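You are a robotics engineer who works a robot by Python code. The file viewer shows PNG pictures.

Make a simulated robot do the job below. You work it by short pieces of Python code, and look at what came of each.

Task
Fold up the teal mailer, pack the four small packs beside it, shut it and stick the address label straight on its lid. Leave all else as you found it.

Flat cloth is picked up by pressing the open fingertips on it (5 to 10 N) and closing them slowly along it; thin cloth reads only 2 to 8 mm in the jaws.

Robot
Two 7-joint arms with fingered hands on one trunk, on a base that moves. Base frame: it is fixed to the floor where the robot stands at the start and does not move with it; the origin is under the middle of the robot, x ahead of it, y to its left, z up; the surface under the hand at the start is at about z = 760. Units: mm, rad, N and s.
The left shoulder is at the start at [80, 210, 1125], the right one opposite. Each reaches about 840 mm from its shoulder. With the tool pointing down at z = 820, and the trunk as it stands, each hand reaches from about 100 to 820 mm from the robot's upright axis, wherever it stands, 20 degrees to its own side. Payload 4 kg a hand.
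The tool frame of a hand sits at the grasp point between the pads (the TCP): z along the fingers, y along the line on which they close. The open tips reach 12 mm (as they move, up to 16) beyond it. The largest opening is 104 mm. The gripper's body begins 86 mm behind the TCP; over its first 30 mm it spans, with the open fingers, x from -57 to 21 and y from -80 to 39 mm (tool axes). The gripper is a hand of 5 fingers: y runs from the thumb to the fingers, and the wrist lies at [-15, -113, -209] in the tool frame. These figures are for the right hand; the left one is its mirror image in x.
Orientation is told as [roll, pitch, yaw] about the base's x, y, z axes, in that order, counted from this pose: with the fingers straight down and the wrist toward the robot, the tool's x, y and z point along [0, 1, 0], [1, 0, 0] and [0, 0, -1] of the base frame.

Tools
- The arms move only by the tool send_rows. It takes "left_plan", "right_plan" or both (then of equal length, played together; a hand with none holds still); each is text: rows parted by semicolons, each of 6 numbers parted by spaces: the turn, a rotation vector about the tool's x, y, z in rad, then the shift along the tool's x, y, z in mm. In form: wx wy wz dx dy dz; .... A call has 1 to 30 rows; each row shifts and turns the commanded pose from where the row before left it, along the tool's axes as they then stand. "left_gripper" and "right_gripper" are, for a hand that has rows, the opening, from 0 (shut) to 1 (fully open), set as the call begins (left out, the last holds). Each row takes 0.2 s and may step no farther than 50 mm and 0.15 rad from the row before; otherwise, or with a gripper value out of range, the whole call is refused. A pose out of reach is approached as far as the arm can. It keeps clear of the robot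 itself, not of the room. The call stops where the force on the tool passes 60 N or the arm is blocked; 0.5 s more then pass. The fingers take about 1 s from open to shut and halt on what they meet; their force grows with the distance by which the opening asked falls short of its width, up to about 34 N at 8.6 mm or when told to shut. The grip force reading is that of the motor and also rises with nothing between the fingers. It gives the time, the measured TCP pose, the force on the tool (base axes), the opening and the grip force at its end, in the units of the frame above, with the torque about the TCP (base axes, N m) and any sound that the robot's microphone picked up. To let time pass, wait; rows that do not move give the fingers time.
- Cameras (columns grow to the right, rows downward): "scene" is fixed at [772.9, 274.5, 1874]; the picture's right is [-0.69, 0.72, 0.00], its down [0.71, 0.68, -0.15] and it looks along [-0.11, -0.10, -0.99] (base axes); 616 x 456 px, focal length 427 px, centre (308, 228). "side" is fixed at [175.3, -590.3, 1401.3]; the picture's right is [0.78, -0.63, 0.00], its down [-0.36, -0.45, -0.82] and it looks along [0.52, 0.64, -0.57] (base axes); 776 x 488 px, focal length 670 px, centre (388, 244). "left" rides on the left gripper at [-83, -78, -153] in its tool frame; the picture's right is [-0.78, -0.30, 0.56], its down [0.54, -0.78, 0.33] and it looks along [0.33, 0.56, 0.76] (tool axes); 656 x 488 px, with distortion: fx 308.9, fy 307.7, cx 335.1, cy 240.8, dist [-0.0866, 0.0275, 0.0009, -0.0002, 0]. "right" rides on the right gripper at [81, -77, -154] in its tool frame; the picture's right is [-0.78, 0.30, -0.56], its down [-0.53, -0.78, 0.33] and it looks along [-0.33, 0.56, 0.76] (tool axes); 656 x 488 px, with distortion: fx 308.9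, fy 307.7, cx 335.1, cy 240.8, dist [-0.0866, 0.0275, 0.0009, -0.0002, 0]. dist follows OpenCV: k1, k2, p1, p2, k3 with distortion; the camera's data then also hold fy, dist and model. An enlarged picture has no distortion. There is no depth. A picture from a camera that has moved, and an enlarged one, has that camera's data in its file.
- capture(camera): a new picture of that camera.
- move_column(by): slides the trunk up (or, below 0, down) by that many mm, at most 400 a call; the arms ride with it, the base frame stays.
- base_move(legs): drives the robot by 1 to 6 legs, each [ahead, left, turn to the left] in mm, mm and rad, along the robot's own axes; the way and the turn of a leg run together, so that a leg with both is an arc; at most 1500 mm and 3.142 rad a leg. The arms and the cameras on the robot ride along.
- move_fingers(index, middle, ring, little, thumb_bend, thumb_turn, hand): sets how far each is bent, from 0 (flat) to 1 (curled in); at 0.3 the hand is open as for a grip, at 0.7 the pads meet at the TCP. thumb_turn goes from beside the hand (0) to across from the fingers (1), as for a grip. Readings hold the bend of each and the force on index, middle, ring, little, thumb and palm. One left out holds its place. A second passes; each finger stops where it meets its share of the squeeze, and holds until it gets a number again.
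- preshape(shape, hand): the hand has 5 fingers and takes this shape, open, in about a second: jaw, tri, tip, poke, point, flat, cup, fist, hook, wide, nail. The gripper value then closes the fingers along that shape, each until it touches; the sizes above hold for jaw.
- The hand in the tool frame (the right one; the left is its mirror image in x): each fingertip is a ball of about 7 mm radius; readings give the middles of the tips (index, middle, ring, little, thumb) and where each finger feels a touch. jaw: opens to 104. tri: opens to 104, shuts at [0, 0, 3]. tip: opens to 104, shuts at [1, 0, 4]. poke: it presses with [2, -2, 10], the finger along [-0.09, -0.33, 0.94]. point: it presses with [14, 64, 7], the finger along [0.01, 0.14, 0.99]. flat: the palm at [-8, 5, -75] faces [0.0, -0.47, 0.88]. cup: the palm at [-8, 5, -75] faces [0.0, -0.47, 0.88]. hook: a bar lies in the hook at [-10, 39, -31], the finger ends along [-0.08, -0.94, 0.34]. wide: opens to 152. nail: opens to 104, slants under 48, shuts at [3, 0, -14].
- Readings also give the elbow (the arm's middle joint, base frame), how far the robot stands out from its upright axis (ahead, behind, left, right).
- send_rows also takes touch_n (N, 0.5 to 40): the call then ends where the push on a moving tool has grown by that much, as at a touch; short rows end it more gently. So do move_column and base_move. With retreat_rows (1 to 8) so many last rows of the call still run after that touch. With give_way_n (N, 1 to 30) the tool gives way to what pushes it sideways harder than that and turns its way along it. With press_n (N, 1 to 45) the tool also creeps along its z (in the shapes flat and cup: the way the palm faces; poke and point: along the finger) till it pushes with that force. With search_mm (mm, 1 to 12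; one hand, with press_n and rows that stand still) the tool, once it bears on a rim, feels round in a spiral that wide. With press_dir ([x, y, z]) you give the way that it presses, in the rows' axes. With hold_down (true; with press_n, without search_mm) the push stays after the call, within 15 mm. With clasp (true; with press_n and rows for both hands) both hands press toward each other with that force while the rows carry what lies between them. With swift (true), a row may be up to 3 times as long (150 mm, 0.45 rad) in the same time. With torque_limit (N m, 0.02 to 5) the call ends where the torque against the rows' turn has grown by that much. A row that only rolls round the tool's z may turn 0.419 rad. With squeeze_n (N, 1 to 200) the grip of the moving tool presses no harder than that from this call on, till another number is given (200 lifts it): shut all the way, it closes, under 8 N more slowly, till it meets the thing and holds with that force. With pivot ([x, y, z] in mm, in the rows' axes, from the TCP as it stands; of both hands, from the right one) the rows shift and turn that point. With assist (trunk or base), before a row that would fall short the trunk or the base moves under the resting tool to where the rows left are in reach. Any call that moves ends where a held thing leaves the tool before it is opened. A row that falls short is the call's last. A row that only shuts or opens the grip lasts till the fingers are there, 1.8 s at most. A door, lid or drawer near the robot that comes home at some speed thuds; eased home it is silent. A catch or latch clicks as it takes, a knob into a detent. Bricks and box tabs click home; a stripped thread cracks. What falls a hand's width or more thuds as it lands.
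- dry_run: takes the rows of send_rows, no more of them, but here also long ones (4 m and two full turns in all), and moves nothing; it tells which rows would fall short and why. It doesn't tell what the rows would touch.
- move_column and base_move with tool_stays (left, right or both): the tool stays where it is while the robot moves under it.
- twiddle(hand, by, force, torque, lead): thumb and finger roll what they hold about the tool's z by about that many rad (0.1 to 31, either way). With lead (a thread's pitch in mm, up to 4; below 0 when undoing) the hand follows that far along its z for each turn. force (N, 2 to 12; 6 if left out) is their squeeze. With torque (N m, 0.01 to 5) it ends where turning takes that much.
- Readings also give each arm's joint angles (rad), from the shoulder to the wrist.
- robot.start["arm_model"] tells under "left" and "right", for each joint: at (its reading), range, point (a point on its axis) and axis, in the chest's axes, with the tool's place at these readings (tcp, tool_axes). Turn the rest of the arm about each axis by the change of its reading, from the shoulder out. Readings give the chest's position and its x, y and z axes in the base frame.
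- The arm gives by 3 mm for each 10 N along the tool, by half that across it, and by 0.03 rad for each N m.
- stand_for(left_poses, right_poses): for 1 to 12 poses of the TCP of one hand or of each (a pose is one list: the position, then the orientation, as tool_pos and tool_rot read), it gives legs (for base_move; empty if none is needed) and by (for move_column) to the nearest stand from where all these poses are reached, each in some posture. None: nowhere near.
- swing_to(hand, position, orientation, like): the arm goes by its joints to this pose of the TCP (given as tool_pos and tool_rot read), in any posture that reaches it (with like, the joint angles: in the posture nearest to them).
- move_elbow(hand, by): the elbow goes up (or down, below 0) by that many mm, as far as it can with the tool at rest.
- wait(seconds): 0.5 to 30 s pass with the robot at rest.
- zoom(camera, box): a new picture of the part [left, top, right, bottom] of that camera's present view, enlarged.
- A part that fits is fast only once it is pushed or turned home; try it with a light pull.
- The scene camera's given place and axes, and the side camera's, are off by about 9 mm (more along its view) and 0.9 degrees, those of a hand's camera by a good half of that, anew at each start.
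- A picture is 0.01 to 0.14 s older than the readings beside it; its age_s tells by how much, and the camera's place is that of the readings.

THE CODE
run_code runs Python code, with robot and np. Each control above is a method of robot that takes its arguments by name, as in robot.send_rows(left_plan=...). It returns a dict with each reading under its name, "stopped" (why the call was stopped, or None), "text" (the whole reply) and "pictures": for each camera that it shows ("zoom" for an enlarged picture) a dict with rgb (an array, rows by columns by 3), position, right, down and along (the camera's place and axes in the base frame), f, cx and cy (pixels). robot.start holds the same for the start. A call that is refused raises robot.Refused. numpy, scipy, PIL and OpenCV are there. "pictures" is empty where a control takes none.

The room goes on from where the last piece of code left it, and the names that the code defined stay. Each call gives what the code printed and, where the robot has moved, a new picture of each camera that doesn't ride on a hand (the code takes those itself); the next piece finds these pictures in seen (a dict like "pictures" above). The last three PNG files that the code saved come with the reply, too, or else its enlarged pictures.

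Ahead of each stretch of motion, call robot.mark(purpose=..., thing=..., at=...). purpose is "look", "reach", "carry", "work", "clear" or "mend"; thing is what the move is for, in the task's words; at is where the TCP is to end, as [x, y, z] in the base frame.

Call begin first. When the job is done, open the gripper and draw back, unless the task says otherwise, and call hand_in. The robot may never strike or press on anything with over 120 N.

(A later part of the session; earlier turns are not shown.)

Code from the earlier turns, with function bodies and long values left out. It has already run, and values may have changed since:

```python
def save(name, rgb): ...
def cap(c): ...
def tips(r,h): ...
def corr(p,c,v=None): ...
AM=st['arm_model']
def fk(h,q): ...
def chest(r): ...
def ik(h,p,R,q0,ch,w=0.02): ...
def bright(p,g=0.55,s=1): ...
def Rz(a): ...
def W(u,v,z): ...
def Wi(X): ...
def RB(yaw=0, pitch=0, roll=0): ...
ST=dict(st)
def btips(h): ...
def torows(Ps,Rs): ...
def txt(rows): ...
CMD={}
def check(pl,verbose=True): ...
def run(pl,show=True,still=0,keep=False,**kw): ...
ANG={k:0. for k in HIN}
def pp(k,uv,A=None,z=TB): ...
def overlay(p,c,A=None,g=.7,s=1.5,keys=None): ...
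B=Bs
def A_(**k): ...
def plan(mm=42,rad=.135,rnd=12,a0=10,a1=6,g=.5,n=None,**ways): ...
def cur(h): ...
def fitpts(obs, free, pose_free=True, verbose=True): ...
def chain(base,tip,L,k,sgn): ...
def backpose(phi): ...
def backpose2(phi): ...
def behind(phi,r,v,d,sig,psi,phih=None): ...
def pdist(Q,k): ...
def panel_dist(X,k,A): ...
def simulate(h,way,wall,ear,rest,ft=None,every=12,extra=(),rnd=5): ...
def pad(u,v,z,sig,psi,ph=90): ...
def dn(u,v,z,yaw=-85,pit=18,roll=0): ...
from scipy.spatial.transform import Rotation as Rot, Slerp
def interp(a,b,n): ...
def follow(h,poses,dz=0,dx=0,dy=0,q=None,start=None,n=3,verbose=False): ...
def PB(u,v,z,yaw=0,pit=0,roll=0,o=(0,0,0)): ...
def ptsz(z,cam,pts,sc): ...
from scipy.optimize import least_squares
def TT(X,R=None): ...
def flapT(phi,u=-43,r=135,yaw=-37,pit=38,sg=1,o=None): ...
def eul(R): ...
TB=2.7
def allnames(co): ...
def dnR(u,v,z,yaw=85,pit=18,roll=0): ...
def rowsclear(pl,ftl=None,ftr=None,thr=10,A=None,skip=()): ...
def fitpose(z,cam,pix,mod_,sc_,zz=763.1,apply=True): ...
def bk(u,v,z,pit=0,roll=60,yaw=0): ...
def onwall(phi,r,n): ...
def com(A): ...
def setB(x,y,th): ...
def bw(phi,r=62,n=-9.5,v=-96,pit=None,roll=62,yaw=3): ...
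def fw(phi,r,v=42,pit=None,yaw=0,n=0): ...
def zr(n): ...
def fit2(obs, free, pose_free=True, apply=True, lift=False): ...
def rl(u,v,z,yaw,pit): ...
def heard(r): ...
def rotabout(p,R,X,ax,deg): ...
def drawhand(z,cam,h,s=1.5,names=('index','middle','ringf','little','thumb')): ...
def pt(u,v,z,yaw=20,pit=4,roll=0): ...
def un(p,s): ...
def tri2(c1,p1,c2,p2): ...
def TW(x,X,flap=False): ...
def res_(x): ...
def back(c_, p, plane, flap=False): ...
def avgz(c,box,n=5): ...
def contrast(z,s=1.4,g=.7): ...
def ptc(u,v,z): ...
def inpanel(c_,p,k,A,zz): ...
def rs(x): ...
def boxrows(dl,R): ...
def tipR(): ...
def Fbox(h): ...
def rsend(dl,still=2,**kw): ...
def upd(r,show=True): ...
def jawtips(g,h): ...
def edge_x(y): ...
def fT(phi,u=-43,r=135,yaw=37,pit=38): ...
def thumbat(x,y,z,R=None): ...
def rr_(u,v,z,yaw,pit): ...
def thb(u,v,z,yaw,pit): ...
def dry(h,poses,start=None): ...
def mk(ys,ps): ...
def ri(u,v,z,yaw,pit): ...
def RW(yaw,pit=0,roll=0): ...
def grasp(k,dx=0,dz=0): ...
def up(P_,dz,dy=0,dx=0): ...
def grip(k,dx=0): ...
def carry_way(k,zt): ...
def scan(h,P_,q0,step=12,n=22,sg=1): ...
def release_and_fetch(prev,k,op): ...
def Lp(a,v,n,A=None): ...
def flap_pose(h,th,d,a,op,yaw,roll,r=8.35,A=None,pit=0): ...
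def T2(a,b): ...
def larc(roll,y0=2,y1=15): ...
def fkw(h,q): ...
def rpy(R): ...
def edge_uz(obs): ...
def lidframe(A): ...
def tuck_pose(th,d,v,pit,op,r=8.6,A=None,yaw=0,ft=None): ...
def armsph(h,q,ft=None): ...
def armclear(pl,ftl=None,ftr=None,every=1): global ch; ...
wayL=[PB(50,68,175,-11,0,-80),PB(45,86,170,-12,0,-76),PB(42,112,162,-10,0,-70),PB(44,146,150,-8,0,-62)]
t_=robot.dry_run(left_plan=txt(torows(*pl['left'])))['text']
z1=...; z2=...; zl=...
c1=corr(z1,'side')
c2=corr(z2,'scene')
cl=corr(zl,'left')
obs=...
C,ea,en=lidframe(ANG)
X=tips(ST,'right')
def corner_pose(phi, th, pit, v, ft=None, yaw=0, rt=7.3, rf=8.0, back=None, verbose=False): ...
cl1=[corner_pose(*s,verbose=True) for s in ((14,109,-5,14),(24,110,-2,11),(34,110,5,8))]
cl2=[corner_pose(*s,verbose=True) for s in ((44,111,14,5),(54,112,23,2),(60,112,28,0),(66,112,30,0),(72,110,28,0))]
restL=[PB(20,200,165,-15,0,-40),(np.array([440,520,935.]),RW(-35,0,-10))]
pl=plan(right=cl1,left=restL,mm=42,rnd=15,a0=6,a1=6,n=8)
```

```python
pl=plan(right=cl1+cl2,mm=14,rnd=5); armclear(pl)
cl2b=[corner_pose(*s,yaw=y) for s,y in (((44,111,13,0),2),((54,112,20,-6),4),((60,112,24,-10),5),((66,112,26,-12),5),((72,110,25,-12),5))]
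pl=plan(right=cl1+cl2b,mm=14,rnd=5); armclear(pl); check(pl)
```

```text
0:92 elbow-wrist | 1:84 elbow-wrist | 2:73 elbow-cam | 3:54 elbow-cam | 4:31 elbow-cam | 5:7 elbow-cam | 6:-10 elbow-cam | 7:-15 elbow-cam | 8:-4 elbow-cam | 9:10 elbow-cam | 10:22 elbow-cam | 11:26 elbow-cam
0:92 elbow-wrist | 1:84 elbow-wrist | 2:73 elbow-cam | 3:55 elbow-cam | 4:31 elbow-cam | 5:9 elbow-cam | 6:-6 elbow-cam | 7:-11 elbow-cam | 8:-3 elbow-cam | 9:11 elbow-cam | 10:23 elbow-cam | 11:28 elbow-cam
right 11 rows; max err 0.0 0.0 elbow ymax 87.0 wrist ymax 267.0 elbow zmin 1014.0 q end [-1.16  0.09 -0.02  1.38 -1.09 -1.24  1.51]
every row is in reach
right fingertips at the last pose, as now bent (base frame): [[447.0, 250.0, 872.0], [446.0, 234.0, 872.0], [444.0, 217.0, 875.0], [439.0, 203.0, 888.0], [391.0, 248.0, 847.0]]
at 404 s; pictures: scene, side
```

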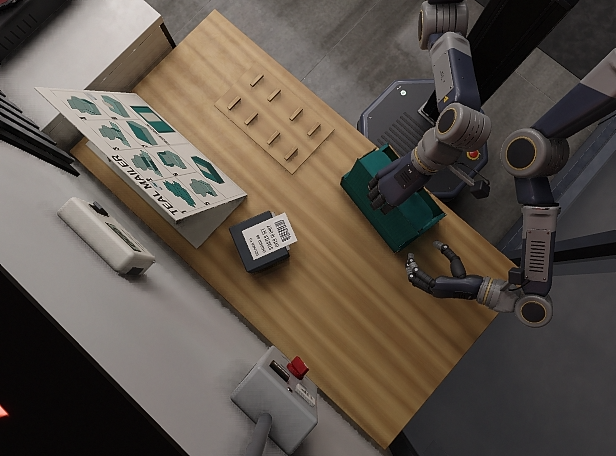

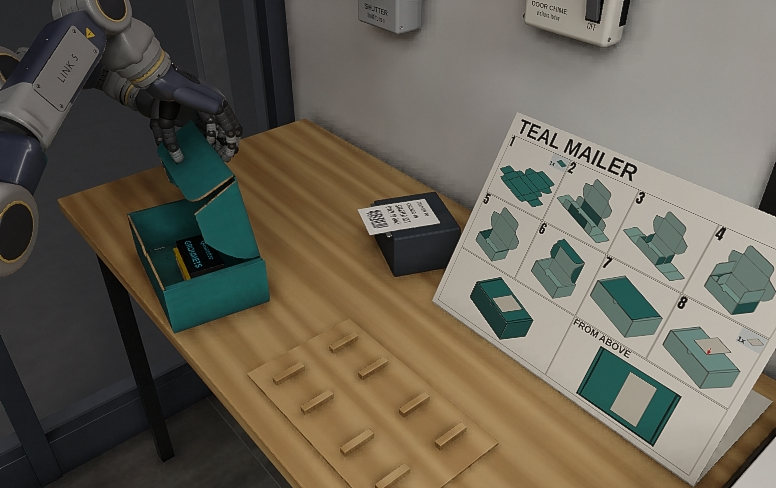

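```python
def camview(h,p,R,X):
    m=1 if h=='right' else -1
    cp=p+R@np.array([81*m,-77,-154.]); al=R@np.array([-.33*m,.56,.76]); rt=R@np.array([-.78,.30*m,-.56*m]); dn=R@np.array([-.53*m,-.78,.33])
    d=X-cp; return np.array([335+309*(d@rt)/(d@al),241+308*(d@dn)/(d@al)]).round()
for pos,yw,pt,ro in [((470,470,890),-35,20,-25),((450,470,880),-45,15,-20),((470,480,880),-30,25,-25),((450,490,870),-40,10,-10),((440,470,880),-30,15,-35)]:
    P_=(np.array(pos,float),RW(yw,pt,ro)); o,q=follow('left',[P_],n=6); p_,R_,pts=fkw('left',q)
    print(pos,yw,pt,ro,o,'elbow',pts[3].round(),'wrist',pts[5].round(),'view',camview('left',*P_,W(-70,90,76)),camview('left',*P_,W(-70,-90,76)))
```

```text
(470, 470, 890) -35 20 -25 [(0, 651, 6, np.float64(0.17))] elbow [ 214.  407. 1034.] wrist [ 390.  651. 1023.] view [510. 266.] [610. 161.]
(450, 470, 880) -45 15 -20 [(0, 643, 6, np.float64(0.12))] elbow [ 209.  409. 1032.] wrist [ 398.  643. 1036.] view [465. 224.] [542. 111.]
(470, 480, 880) -30 25 -25 [(0, 659, 6, np.float64(0.21))] elbow [ 208.  404. 1031.] wrist [365. 659. 998.] view [534. 262.] [653. 160.]
(450, 490, 870) -40 10 -10 [(0, 624, 6, np.float64(0.27))] elbow [ 183.  390. 1023.] wrist [ 370.  624. 1051.] view [495. 174.] [609.  21.]
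(440, 470, 880) -30 15 -35 [(0, 660, 6, np.float64(0.11))] elbow [ 209.  411. 1032.] wrist [ 375.  660. 1008.] view [463. 263.] [566. 184.]
at 404 s; pictures: none, as the robot has not moved
```

```python
def ik_el(h,p,R,q0,el,w=0.05):
    cp,cR=chest(ST); pl_=cR.T@(p-cp); Rl=cR.T@R; lo,hi=np.array(AM[h]['range']).T; e_=cR.T@(np.array(el)-cp)
    def f(q):
        a,b,pts,_=fk(h,q); return np.r_[(a-pl_)/20,5*Rot.from_matrix(Rl.T@b).as_rotvec(),w*(pts[3]-e_)/100]
    s=least_squares(f,np.clip(q0,lo+.03,hi-.03),bounds=(lo+.02,hi-.02)); return s.x,np.linalg.norm(s.fun[:6])
ch=chest(ST); qL0=np.array(ST['left_joint angles'])
for pos,yw,pt,ro,el in [((455,465,885),-35,12,-12,(150,500,1040)),((455,465,885),-40,15,-12,(150,470,1040)),((470,460,885),-45,15,-15,(190,520,1060))]:
    P_=(np.array(pos,float),RW(yw,pt,ro)); q1,e=ik_el('left',*P_,qL0,el); p_,R_,pts=fkw('left',q1)
    print(pos,q1.round(2),round(e,3),'elbow',pts[3].round(),'wrist',pts[5].round(),'view',camview('left',*P_,W(-70,90,76)),camview('left',*P_,W(-70,-90,76)))
    print([ (Wi(fkw('left',qL0+(q1-qL0)*f)[0]).round().tolist(), round(fkw('left',qL0+(q1-qL0)*f)[2][5][1])) for f in (.25,.5,.75,1)])
```

```text
(455, 465, 885) [ 1.56  0.34 -1.12  1.45  1.16 -1.37 -1.09] 0.001 elbow [  92.  475. 1029.] wrist [ 363.  600. 1059.] view [503. 227.] [638.  74.]
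[([15.0, 256.0, 143.0], 673), ([-19.0, 304.0, 137.0], 686), ([-40.0, 284.0, 126.0], 658), ([-43.0, 209.0, 125.0], 600)]
(455, 465, 885) [ 1.27  0.28 -0.7   1.38  1.11 -1.52 -1.25] 0.001 elbow [ 117.  452. 1022.] wrist [ 368.  614. 1050.] view [493. 224.] [602.  81.]
[([12.0, 232.0, 137.0], 662), ([-21.0, 271.0, 128.0], 676), ([-41.0, 261.0, 121.0], 657), ([-43.0, 209.0, 125.0], 614)]
(470, 460, 885) [ 1.27  0.45 -0.89  1.24  1.29 -1.48 -1.23] 0.001 elbow [ 130.  501. 1039.] wrist [ 405.  622. 1047.] view [496. 231.] [579.  96.]
[([33.0, 226.0, 152.0], 657), ([13.0, 265.0, 150.0], 672), ([-7.0, 257.0, 139.0], 659), ([-28.0, 206.0, 125.0], 622)]
at 404 s; pictures: none, as the robot has not moved
```

```python
for pos,yw,pt,ro in [((440,475,920),-25,22,-15),((430,480,905),-28,18,-12),((425,470,900),-30,22,-15)]:
    P_=(np.array(pos,float),RW(yw,pt,ro)); restL=[PB(25,178,155,-12,6,-42),P_]
    o,q=follow('left',restL,n=5); p_,R_,pts=fkw('left',q)
    print(pos,yw,pt,ro,o,'elbow',pts[3].round(),'wrist',pts[5].round(),'view',camview('left',*P_,W(-70,90,76)),camview('left',*P_,W(-70,-90,76)))
    pl=plan(right=cl1+cl2b,mm=14,rnd=5); qr=np.array(ST['right_joint angles']); out=[]
    a,ra,Na=armsph('left',q)
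    for p,R in zip(*pl['right']):
        qr=ik('right',p,R,qr,ch)[0]; b,rb,Nb=armsph('right',qr); D=np.linalg.norm(a[:,None]-b[None],axis=2)-ra[:,None]-rb[None]; j,k=np.unravel_index(D.argmin(),D.shape); out.append('%d %s-%s'%(D[j,k],Na[j],Nb[k]))
    print(out[5:])
```

```text
(440, 475, 920) -25 22 -15 [(0, 611, 6, np.float64(0.24)), (0, 613, 6, np.float64(0.36))] elbow [ 131.  373. 1015.] wrist [ 306.  613. 1061.] view [521. 276.] [685. 152.]
['111 upper-wrist', '92 upper-wrist', '75 elbow-wrist', '58 elbow-wrist', '50 elbow-wrist', '46 elbow-wrist', '46 elbow-wrist']
(430, 480, 905) -28 18 -12 [(0, 611, 6, np.float64(0.24)), (0, 612, 6, np.float64(0.35))] elbow [ 129.  373. 1015.] wrist [ 307.  611. 1062.] view [504. 238.] [660. 105.]
['113 upper-wrist', '93 upper-wrist', '76 elbow-wrist', '60 elbow-wrist', '51 elbow-wrist', '48 elbow-wrist', '47 elbow-wrist']
(425, 470, 900) -30 22 -15 [(0, 611, 6, np.float64(0.24)), (0, 619, 6, np.float64(0.3))] elbow [ 132.  374. 1015.] wrist [ 304.  619. 1041.] view [484. 250.] [623. 130.]
['112 upper-wrist', '92 upper-wrist', '75 elbow-wrist', '59 elbow-wrist', '50 elbow-wrist', '47 elbow-wrist', '47 elbow-wrist']
at 404 s; pictures: none, as the robot has not moved
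```

```python
restL=[PB(25,178,155,-12,6,-42),(np.array([425,470,900.]),RW(-30,22,-15))]
pl=plan(right=cl1,left=restL,mm=42,rnd=15,a0=7,a1=6); print(len(pl['left'][0])); rowsclear({'left':pl['left']},thr=20)
t_=robot.dry_run(**{h+'_plan':txt(torows(*pl[h])) for h in pl})['text']; print(t_[:60])
if t_.startswith('every row'):
    robot.mark(purpose='work',thing='lid of the mailer (shut it)',at=[float(x) for x in cl1[-1][0]])
    r=run(pl,still=2,keep=True); CMD.pop('left'); heard(r); print(Fbox('right').round(1),btips('right'))
    z1=avgz('side',[100,110,300,340],3); zl=cap('left'); z2=avgz('scene',[320,130,480,290],3); Aq=dict(ANG,lid=34-2.6,tuck=110)
    save('a.png',overlay(z1,'side',Aq,g=.6,s=1.6)); save('d.png',overlay(zl,'left',Aq,g=.6,s=1.6)); save('b.png',overlay(z2,'scene',Aq,g=.6,s=1.6))
```

```text
11
0 l [ 48. 144. 151.] hands 106 (index_tip-index_tip) {}
1 l [ 46. 147. 151.] hands 109 (index_tip-index_tip) {}
2 l [ 41. 154. 152.] hands 115 (index_tip-index_tip) {}
3 l [ 33. 167. 154.] hands 113 (cam-cam) {}
4 l [ 21. 178. 154.] hands 110 (cam-cam) {}
5 l [ -3. 187. 151.] hands 120 (cam-cam) {}
6 l [-27. 194. 147.] hands 141 (cam-cam) {}
7 l [-48. 201. 144.] hands 155 (palm-cam) {}
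8 l [-61. 205. 142.] hands 159 (palm-cam) {}
9 l [-69. 207. 140.] hands 162 (palm-cam) {}
10 l [-74. 209. 140.] hands 164 (palm-cam) {}
every row is in reach
left fingertips at the last pose, as n
t 406.5 stopped: None
  * left_mean force [-0.37, 0.02, -0.05]
  * right_mean force [0.3, 1.67, 2.99]
  * right_touch [[5.9, 26.3, 6.9], [-11.9, 25.5, 7.0], None, None, [0.4, -27.8, 7.2]]
  * left joints allow a turn about the tool's z of [0.524, -2.967]
  * right joints allow a turn about the tool's z of [2.094, -4.014]
  left tcp [426.1 470.9 898.2] box [-72.7 209.8 137.8] rpy [-15.3 -22.4 -29.8] F(box) [ 0.4  0.2 -0.1] w 50.6 ff [0.1, 0.1, 0.0, 0.0, 0.0, 0.1] 
      q [ 0.01  0.15  1.    1.5   0.94 -1.75 -1.37] elbow [140.5, 363.0, 1014.1]
  right tcp [452.9 262.4 927.7] box [-13.2   8.2 167.2] rpy [ 0.1 -4.5 -8.8] F(box) [0.1 1.  3. ] w 47.4 ff [1.7, 1.6, 0.0, 0.1, 3.0, 0.0] 
      q [-1.06  0.36  0.13  1.49 -0.68 -1.47  1.02] elbow [149.0, 40.8, 1026.0]
[0.  1.7 3. ] [[ 17.8  14.  165.5]
 [ 17.9  -2.  166.5]
 [ 17.6 -19.3 168.4]
 [ 19.1 -34.2 181.4]
 [-44.9   7.8 162.3]]
at 407 s; pictures: scene, side, a.png, d.png, b.png
```

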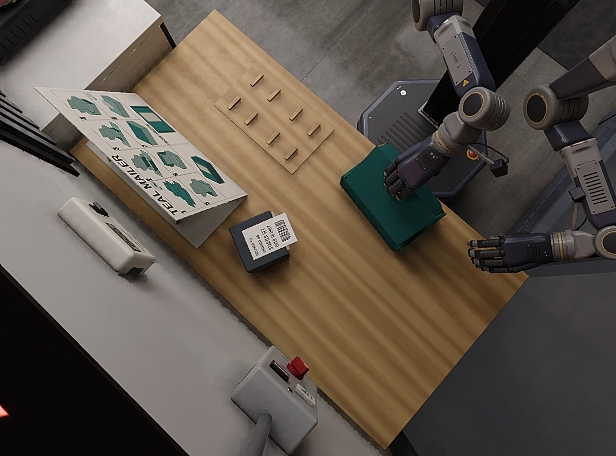

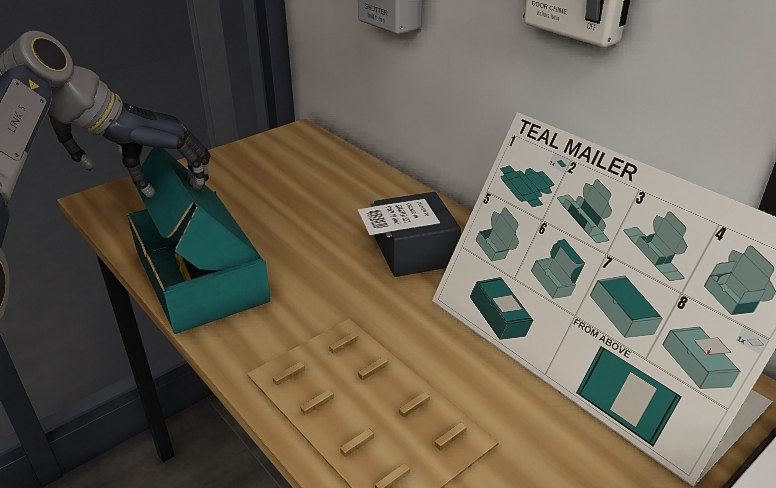

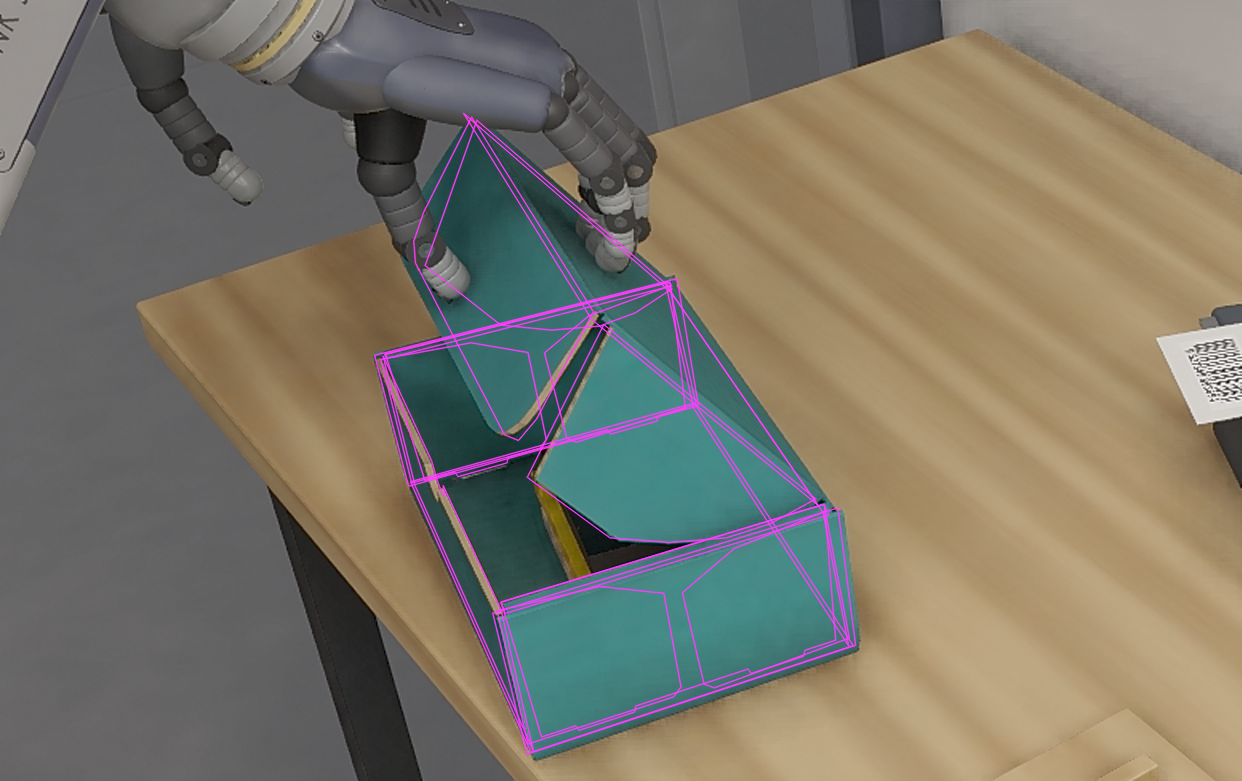

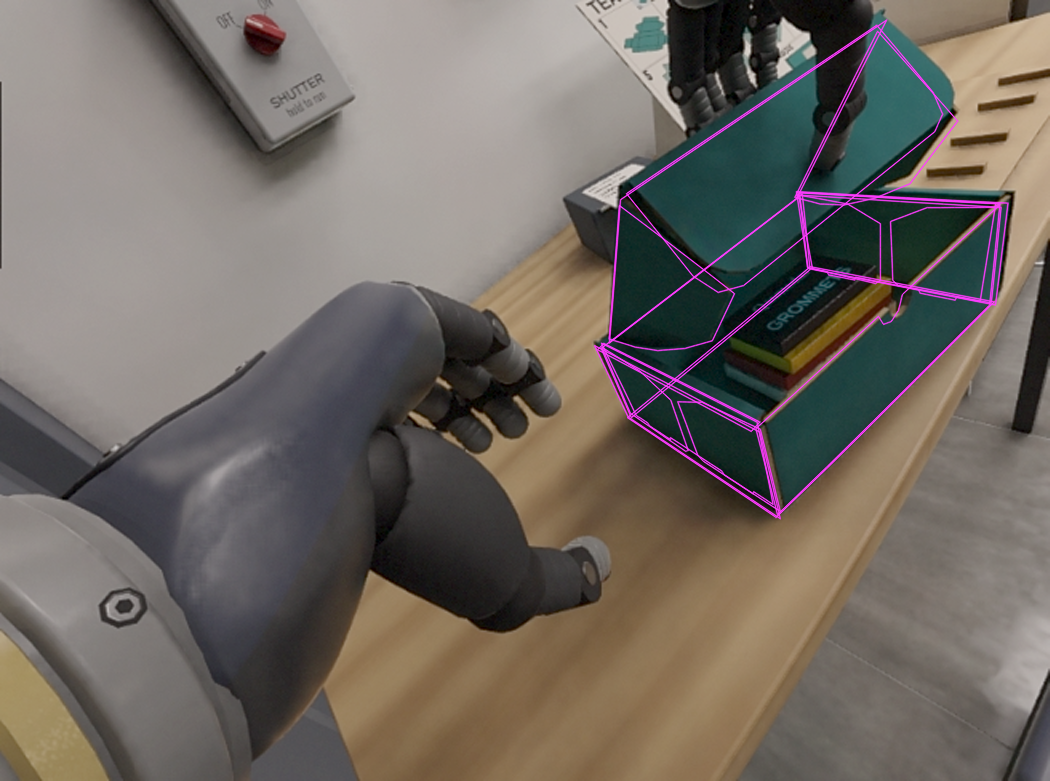

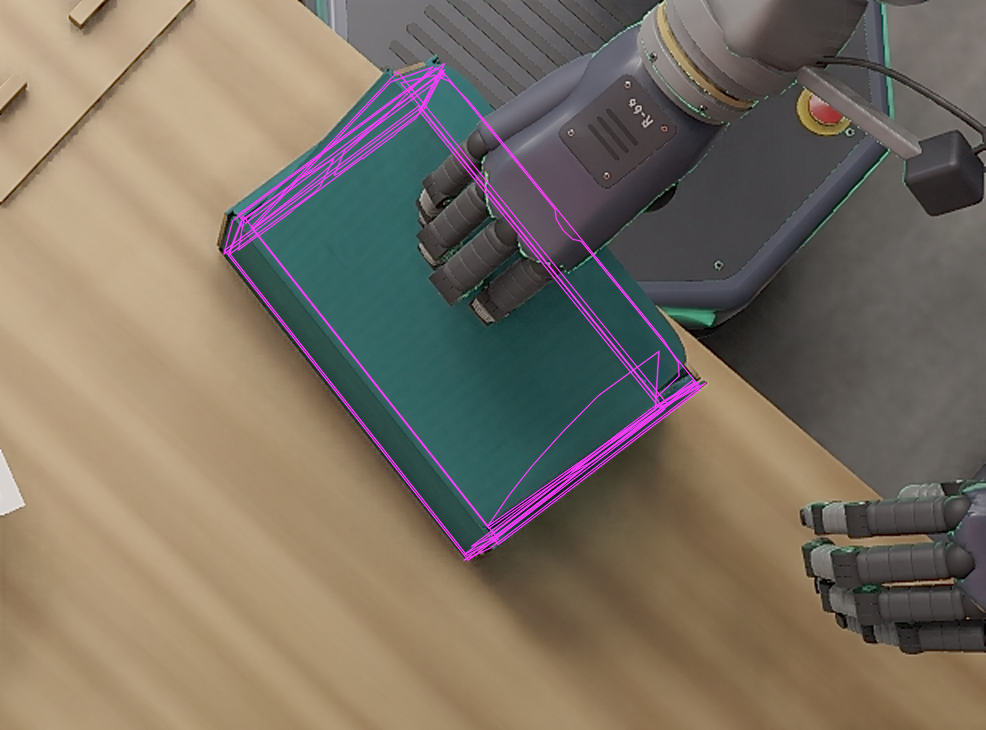

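```python
c1=corr(z1,'side'); c2=corr(z2,'scene'); cl=corr(zl,'left')
ANG.update(lid=31,tuck=106)
obs=[(c1,(535,760),1.6,'oR',(-73,-112.5),0),(c1,(858,650),1.6,'oR',(73,-112.5),0),(c1,(605,318),1.6,'lid',(286,-102.5),TB/2),(c1,(535,478),1.6,'dR',(256,-168),TB/2),
(c1,(499,612),1.6,'front',(-146.3,-110),TB/2),(c1,(383,360),1.6,'front',(-146.3,110),TB/2),(c1,(823,503),1.6,'back',(146,-104),TB/2),(c1,(487,422),1.6,'tuck',(354,-79),0),
(c2,(390,70),1.6,'lid',(286,-102.5),0),(c2,(220,247),1.6,'oR',(73,-112.5),0),(c2,(699,381),1.6,'front',(-146.3,110),TB/2),(c2,(247,219),1.6,'back',(146,-104),0),(c2,(489,533),1.6,'back',(146,104),0),
(cl,(625,190),1.6,'lid',(286,102.5),TB/2),(cl,(779,515),1.6,'oL',(-73,112.5),0),(cl,(997,302),1.6,'oR',(-73,-112.5),0),(cl,(762,422),1.6,'front',(-146.3,110),TB/2),(cl,(748,270),1.6,'tuck',(354,79),0),(cl,(949,114),1.6,'tuck',(354,-79),0)]
fit2(obs,['back','lid','tuck','dR','front'])
save('a.png',overlay(z1,'side',g=.6,s=1.6)); save('d.png',overlay(zl,'left',g=.6,s=1.6))
C,ea,en=lidframe(ANG); X=tips(ST,'right'); print('tips in lid frame',np.c_[(X-C)@ea,(X-C)@en].round(1)); t=np.radians(ANG['tuck']); print('thumb offset',((X[4]-C)@(np.sin(t)*ea-np.cos(t)*en)).round(1)); print('cmd-actual',(Wi(CMD['right'][0])-Wi(ST['right_tool_pos'])).round(1))
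```

```text
pose [464.9 250.   -9. ] {'back': np.float64(93.9), 'lid': np.float64(28.7), 'tuck': np.float64(105.4), 'dR': np.float64(83.7), 'front': np.float64(90.3)} res [1.4 1.2 2.6 1.1 0.8 1.3 2.1 1.  1.  1.7 1.2 2.7 3.  3.6 2.1 1.7 2.4 2.5 0.6]
tips in lid frame [[-37.8  -6.8]
 [-37.   -7.4]
 [-35.2  -8.2]
 [-25.  -16.4]
 [ -6.7  47.8]]
thumb offset 6.3
cmd-actual [ 1.  -0.2 -1.5]
at 407 s; pictures: a.png, d.png
```

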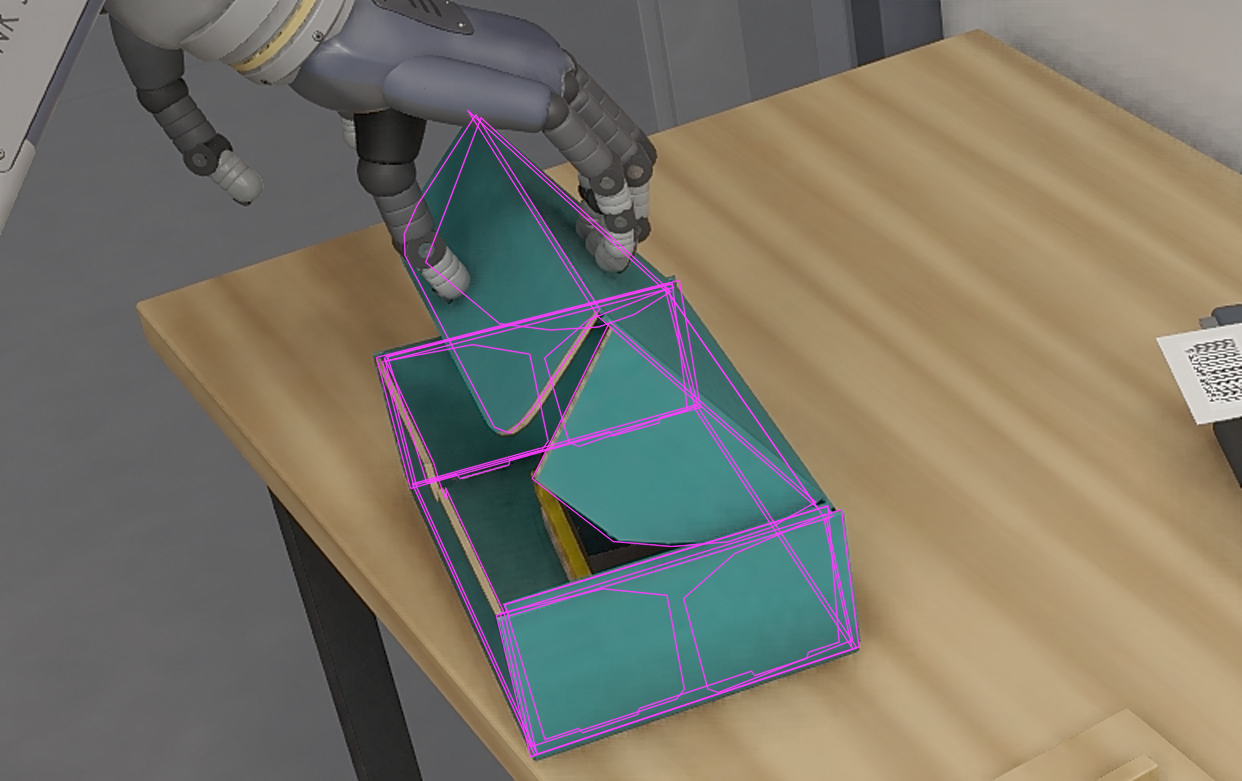

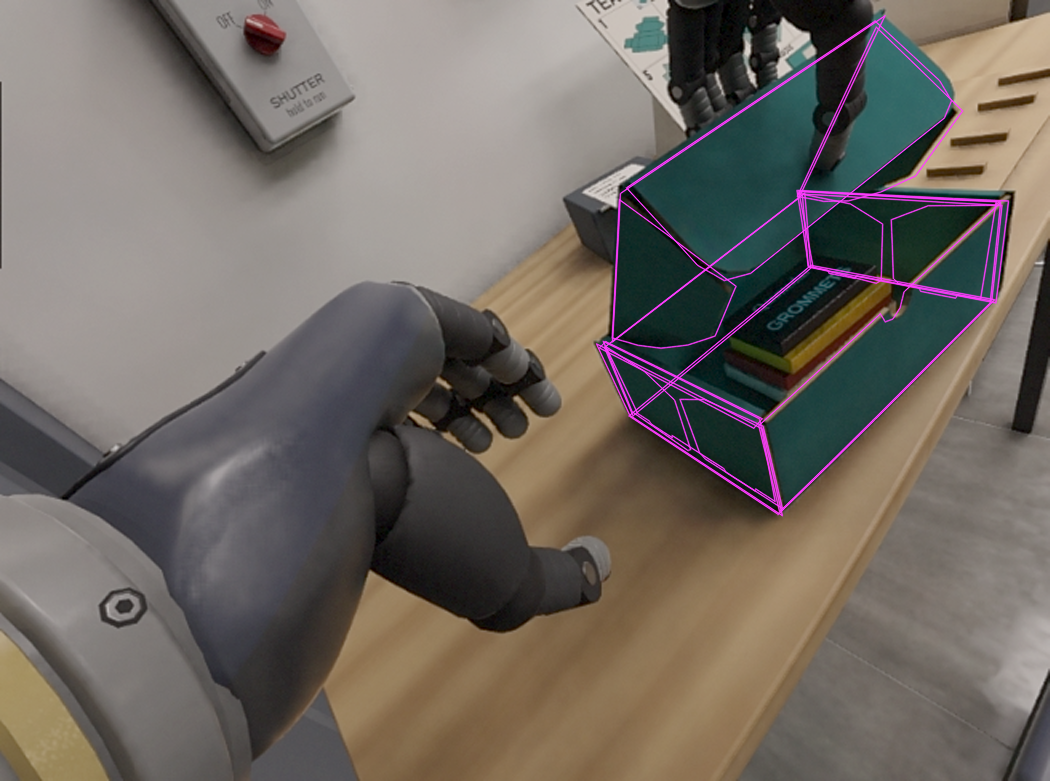

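```python
ANG.update(back=93.2,lid=29.4,dR=87)
ftc=np.array(ST['right_fingertips'])
cl2=[corner_pose(*s,ft=ftc,rt=5.0,rf=6.5,verbose=True) for s in ((43,110,12,8),(51,112,19,8),(57,113,25,8))]
pl=plan(right=cl2,mm=12,rnd=5,a0=7,a1=6); armclear(pl)
t_=robot.dry_run(right_plan=txt(torows(*pl['right'])))['text']; print(t_[:60])
if t_.startswith('every row'):
    robot.mark(purpose='work',thing='lid of the mailer (shut it)',at=[float(x) for x in cl2[-1][0]])
    r=run(pl,still=2,keep=True); heard(r); print(Fbox('right').round(1),btips('right'))
    z1=avgz('side',[110,160,290,340],3); zl=avgz('left',[360,40,656,340],3); z2=avgz('scene',[320,130,480,290],3); Aq=dict(ANG,lid=57-3.2,tuck=113)
    save('a.png',overlay(z1,'side',Aq,g=.55,s=1.6)); save('d.png',bright(zl,.5,1.6)); save('b.png',overlay(z2,'scene',Aq,g=.6,s=1.6))
```

```text
phi 43 th 110 pit 12 d 47.6 b 45.5 tcp [-23.4   8.  147. ] thumb [-54.2   7.8 138. ] tuck tip [-60.2   0.  118.1]
phi 51 th 112 pit 19 d 47.4 b 47.9 tcp [-30.6   8.  132.7] thumb [-60.1   7.8 120. ] tuck tip [-62.6   0.   99.2]
phi 57 th 113 pit 25 d 47.6 b 48.8 tcp [-35.3   8.  121.6] thumb [-63.3   7.8 105.9] tuck tip [-63.2   0.   85.3]
0:109 upper-wrist | 1:100 upper-wrist | 2:84 upper-wrist | 3:64 elbow-wrist | 4:42 elbow-wrist | 5:29 elbow-wrist | 6:21 elbow-wrist | 7:17 elbow-wrist
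every row is in reach
right fingertips at the last pose, as 
t 408.6 stopped: None
  * left_mean force [-0.61, 0.36, -0.11]
  * right_mean force [-1.64, 0.5, 2.69]
  * right_touch [[5.4, 26.1, 6.8], [-11.7, 26.2, 8.7], None, None, [-0.3, -25.8, 7.5]]
  * right joints allow a turn about the tool's z of [1.92, -4.363]
  left tcp [425.9 470.6 898.3] box [-73.  211.8 137.8] rpy [-15.3 -22.3 -29.9] F(box) [ 0.2  0.3 -0.2] w 50.6 ff [0.1, 0.1, 0.0, 0.0, 0.0, 0.1] 
      q [ 0.01  0.15  1.    1.5   0.93 -1.75 -1.37] elbow [144.2, 366.1, 1014.9]
  right tcp [429.9 263.4 883. ] box [-36.7   7.8 122.5] rpy [  0.  -24.9  -8.8] F(box) [-1.3 -0.3  2.2] w 45.5 ff [1.6, 2.0, 0.1, 0.1, 2.9, 0.1] 
      q [-1.18  0.2  -0.    1.34 -1.07 -1.35  1.49] elbow [123.5, -1.0, 1018.0]
[-1.7  0.2  2.7] [[ -8.   14.5 131.7]
 [ -7.4  -3.1 131.8]
 [ -8.2 -19.8 134.4]
 [-11.4 -34.6 147.1]
 [-63.    8.  107.4]]
at 409 s; pictures: scene, side, a.png, d.png, b.png
```

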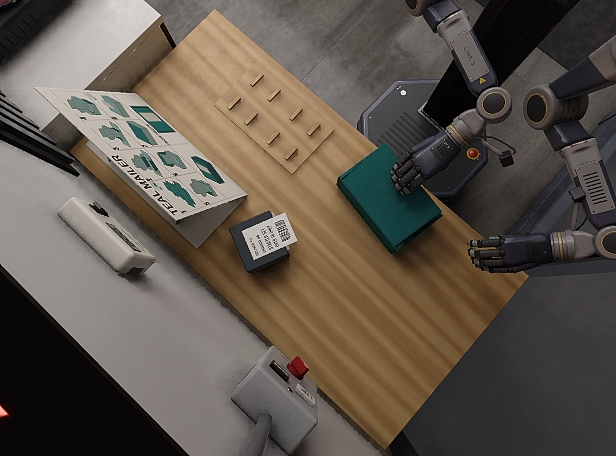

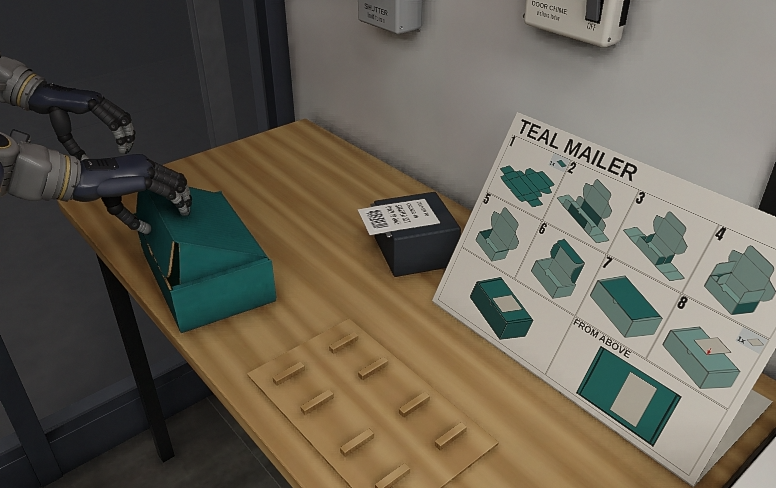

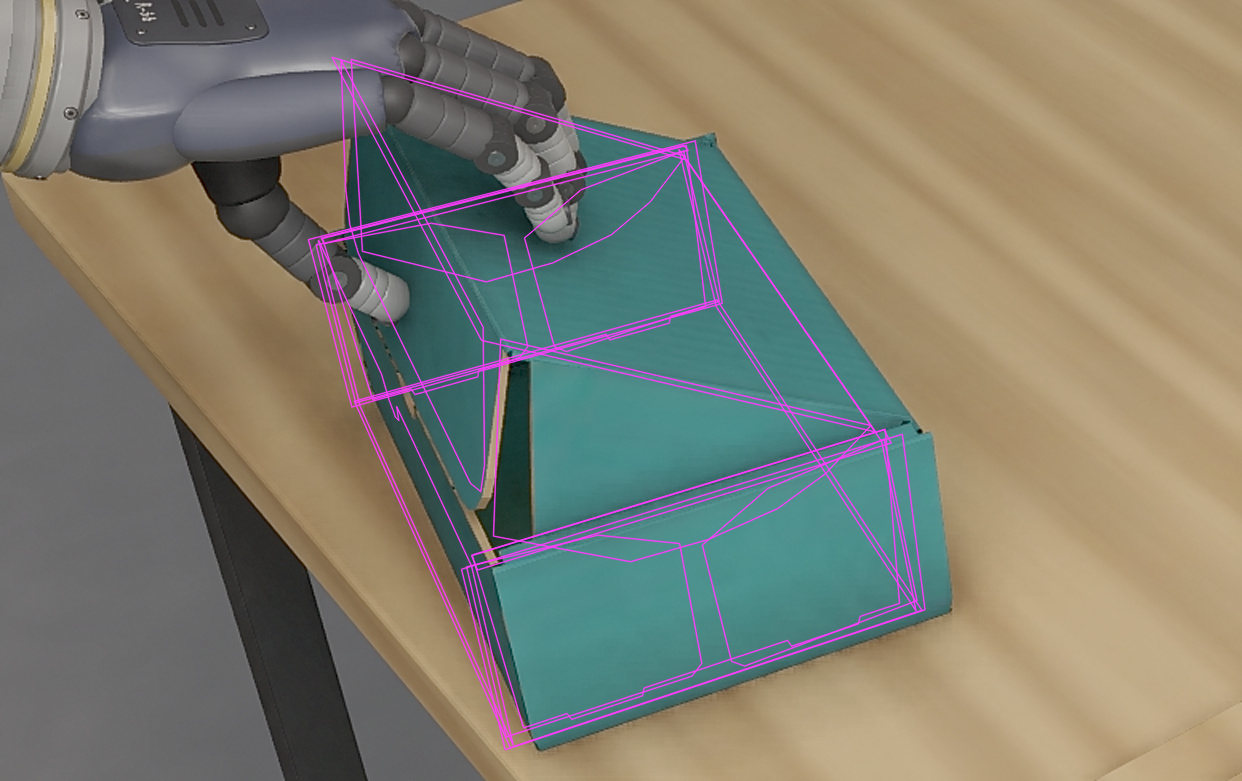

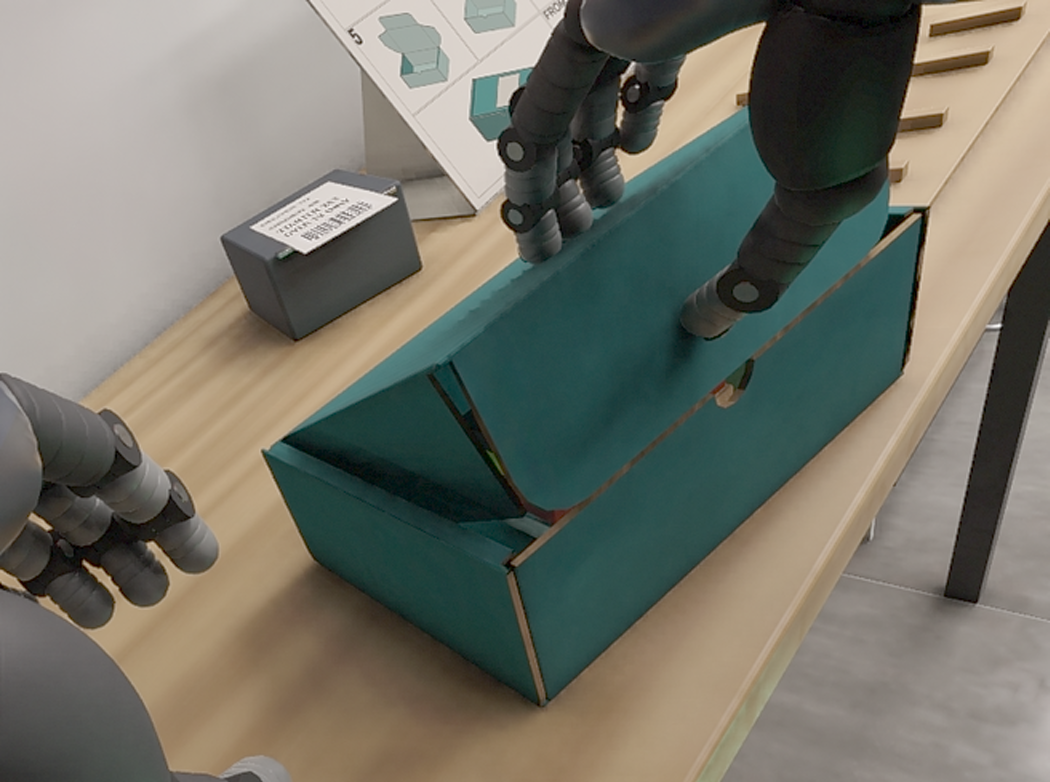

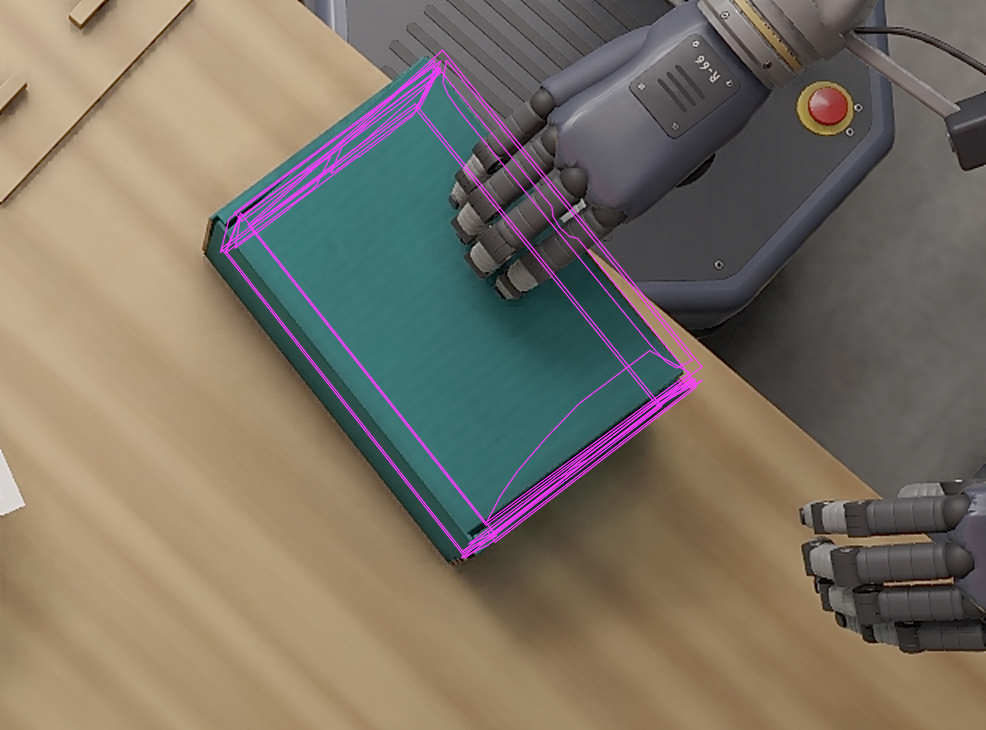

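```python
c1=corr(z1,'side'); c2=corr(z2,'scene'); cl=corr(zl,'left')
ANG.update(lid=57,tuck=103)
obs=[(c1,(539,750),1.6,'oR',(-73,-112.5),0),(c1,(951,612),1.6,'oR',(73,-112.5),0),(c1,(510,354),1.6,'lid',(286,-102.5),TB/2),
(c1,(496,563),1.6,'front',(-146.3,-110),TB/2),(c1,(906,423),1.6,'back',(146,-103),TB/2),(c1,(466,506),1.6,'tuck',(354,-79),0),
(c2,(206,252),1.6,'oR',(73,-112.5),0),(c2,(682,372),1.6,'lid',(286,102.5),0),(c2,(470,537),1.6,'back',(146,103),0),(c2,(235,224),1.6,'back',(146,-103),0),
(cl,(446,367),1.6,'lid',(286,102.5),TB/2),(cl,(544,708),1.6,'oL',(-73,112.5),0),(cl,(907,372),1.6,'oR',(-73,-112.5),0),(cl,(514,563),1.6,'front',(-146.3,110),TB/2),(cl,(917,214),1.6,'front',(-146.3,-110),TB/2),(cl,(564,510),1.6,'tuck',(354,79),0),(cl,(316,562),1.6,'oL',(73,112.5),0),(cl,(522,517),1.6,'dL',(256,168),0),(cl,(285,439),1.6,'back',(146,103),0)]
fit2(obs,['back','lid','tuck','dL','front'])
save('a.png',overlay(z1,'side',g=.6,s=1.6)); save('d.png',overlay(zl,'left',g=.5,s=1.6))
C,ea,en=lidframe(ANG); X=tips(ST,'right'); print('tips in lid frame',np.c_[(X-C)@ea,(X-C)@en].round(1)); t=np.radians(ANG['tuck']); print('thumb offset',((X[4]-C)@(np.sin(t)*ea-np.cos(t)*en)).round(1))
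print('tuck tip outer',pp('tuck',[(354,0)],z=0).round(1),'front top inner',pp('front',[(-146.3,30)],z=TB).round(1),'hinge',pp('back',[(146,0)],z=TB/2).round(1))
```

```text
pose [472.2 244.3  -9.2] {'back': np.float64(92.8), 'lid': np.float64(57.0), 'tuck': np.float64(107.2), 'dL': np.float64(102.9), 'front': np.float64(90.2)} res [2.2 1.1 1.4 1.4 2.  2.3 2.9 1.7 4.4 5.  2.4 1.7 4.1 2.6 4.5 3.7 1.1 2.5 2.9]
tips in lid frame [[-39.3  -6. ]
 [-39.7  -6.4]
 [-37.8  -8.3]
 [-28.7 -17.7]
 [ -4.   42.6]]
thumb offset 8.8
tuck tip outer [[-69.7   0.   80.3]] front top inner [[-69.9  30.   76.1]] hinge [[67.9  0.  75.8]]
at 409 s; pictures: a.png, d.png
```

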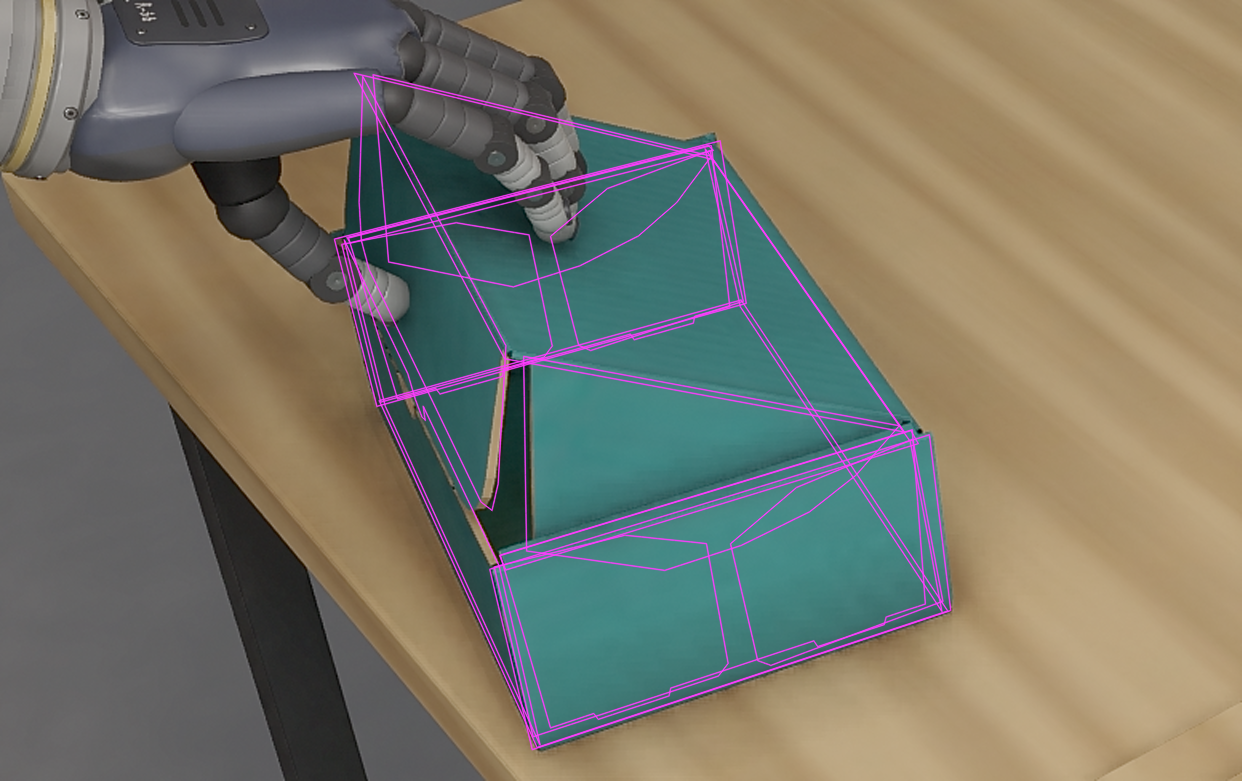

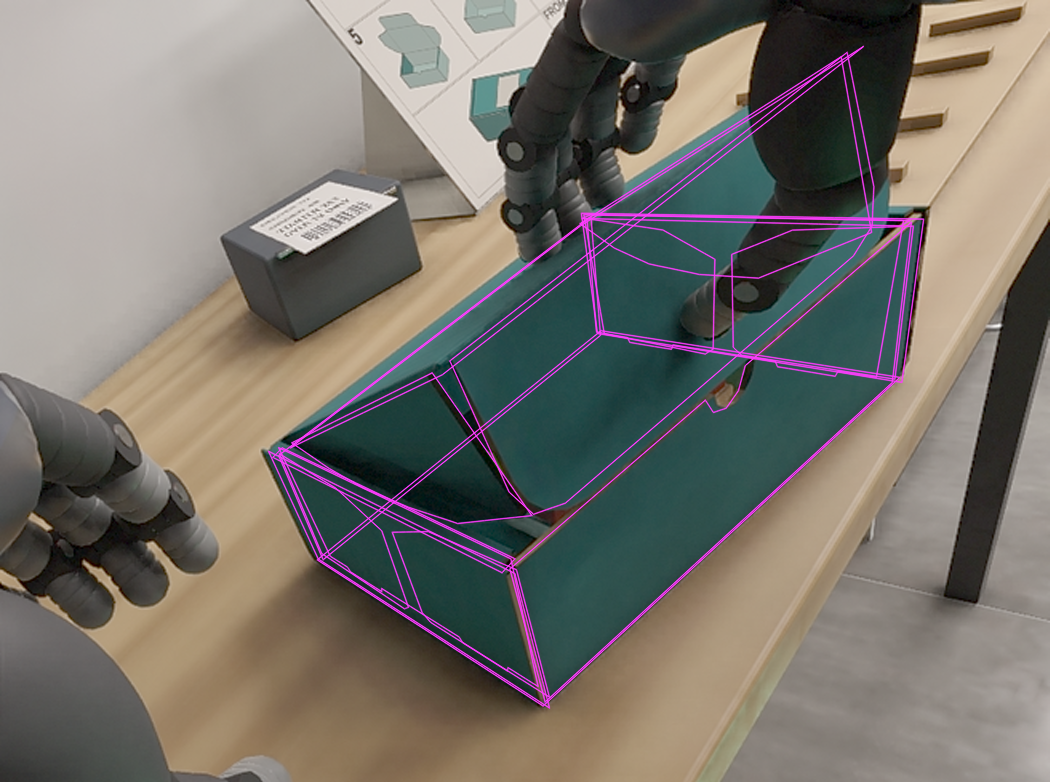

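```python
p,R=cur('right'); tg=(p+R@np.array([0,3.0,0])+np.array([0,0,4.5]),R)
pl=plan(right=[tg],n=2)
robot.mark(purpose='work',thing="front tuck of the mailer's lid",at=[float(x) for x in tg[0]])
r=run(pl,still=3,keep=True,right_gripper=0.33,squeeze_n=8); heard(r); print(Fbox('right').round(1),btips('right'))
z1=avgz('side',[110,160,290,340],3); zl=avgz('left',[360,40,656,340],3); z2=avgz('scene',[320,130,480,290],3); Aq=dict(ANG,lid=55,tuck=113)
save('a.png',bright(z1,.55,1.6)); save('d.png',bright(zl,.5,1.6)); save('b.png',overlay(z2,'scene',Aq,g=.6,s=1.6))
```

```text
t 409.7 stopped: None
  * left_mean force [-0.12, 0.27, -0.2]
  * right_mean force [-0.44, 0.04, 1.15]
  * right_touch [[5.7, 24.7, 7.1], [-11.1, 24.5, 6.4], [-28.1, 21.9, 3.0], None, [-0.2, -25.1, 8.0]]
  * right joints allow a turn about the tool's z of [1.92, -4.363]
  left tcp [426.  470.6 898.3] box [-81.7 216.1 137.8] rpy [-15.3 -22.3 -29.9] F(box) [-0.3 -0.  -0.5] w 50.6 ff [0.0, 0.0, 0.1, 0.2, 0.1, 0.0] 
      q [ 0.01  0.15  1.    1.5   0.93 -1.75 -1.37] elbow [144.2, 366.1, 1014.9]
  right tcp [434.6 262.2 887.6] box [-39.9  11.7 127.2] rpy [ -0.2 -24.8  -8.8] F(box) [-0.8 -0.8  1.4] w 44.6 ff [1.7, 1.0, 0.8, 0.0, 3.7, 0.1] 
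      q [-1.17  0.2   0.    1.35 -1.07 -1.35  1.46] elbow [124.6, 2.5, 1015.8]
[-0.4 -0.   1.2] [[-11.6  18.1 136.1]
 [-10.6   0.9 136.4]
 [-15.7 -15.9 138.5]
 [-20.1 -30.1 149.6]
 [-65.2  11.6 112.7]]
at 410 s; pictures: scene, side, a.png, d.png, b.png
```

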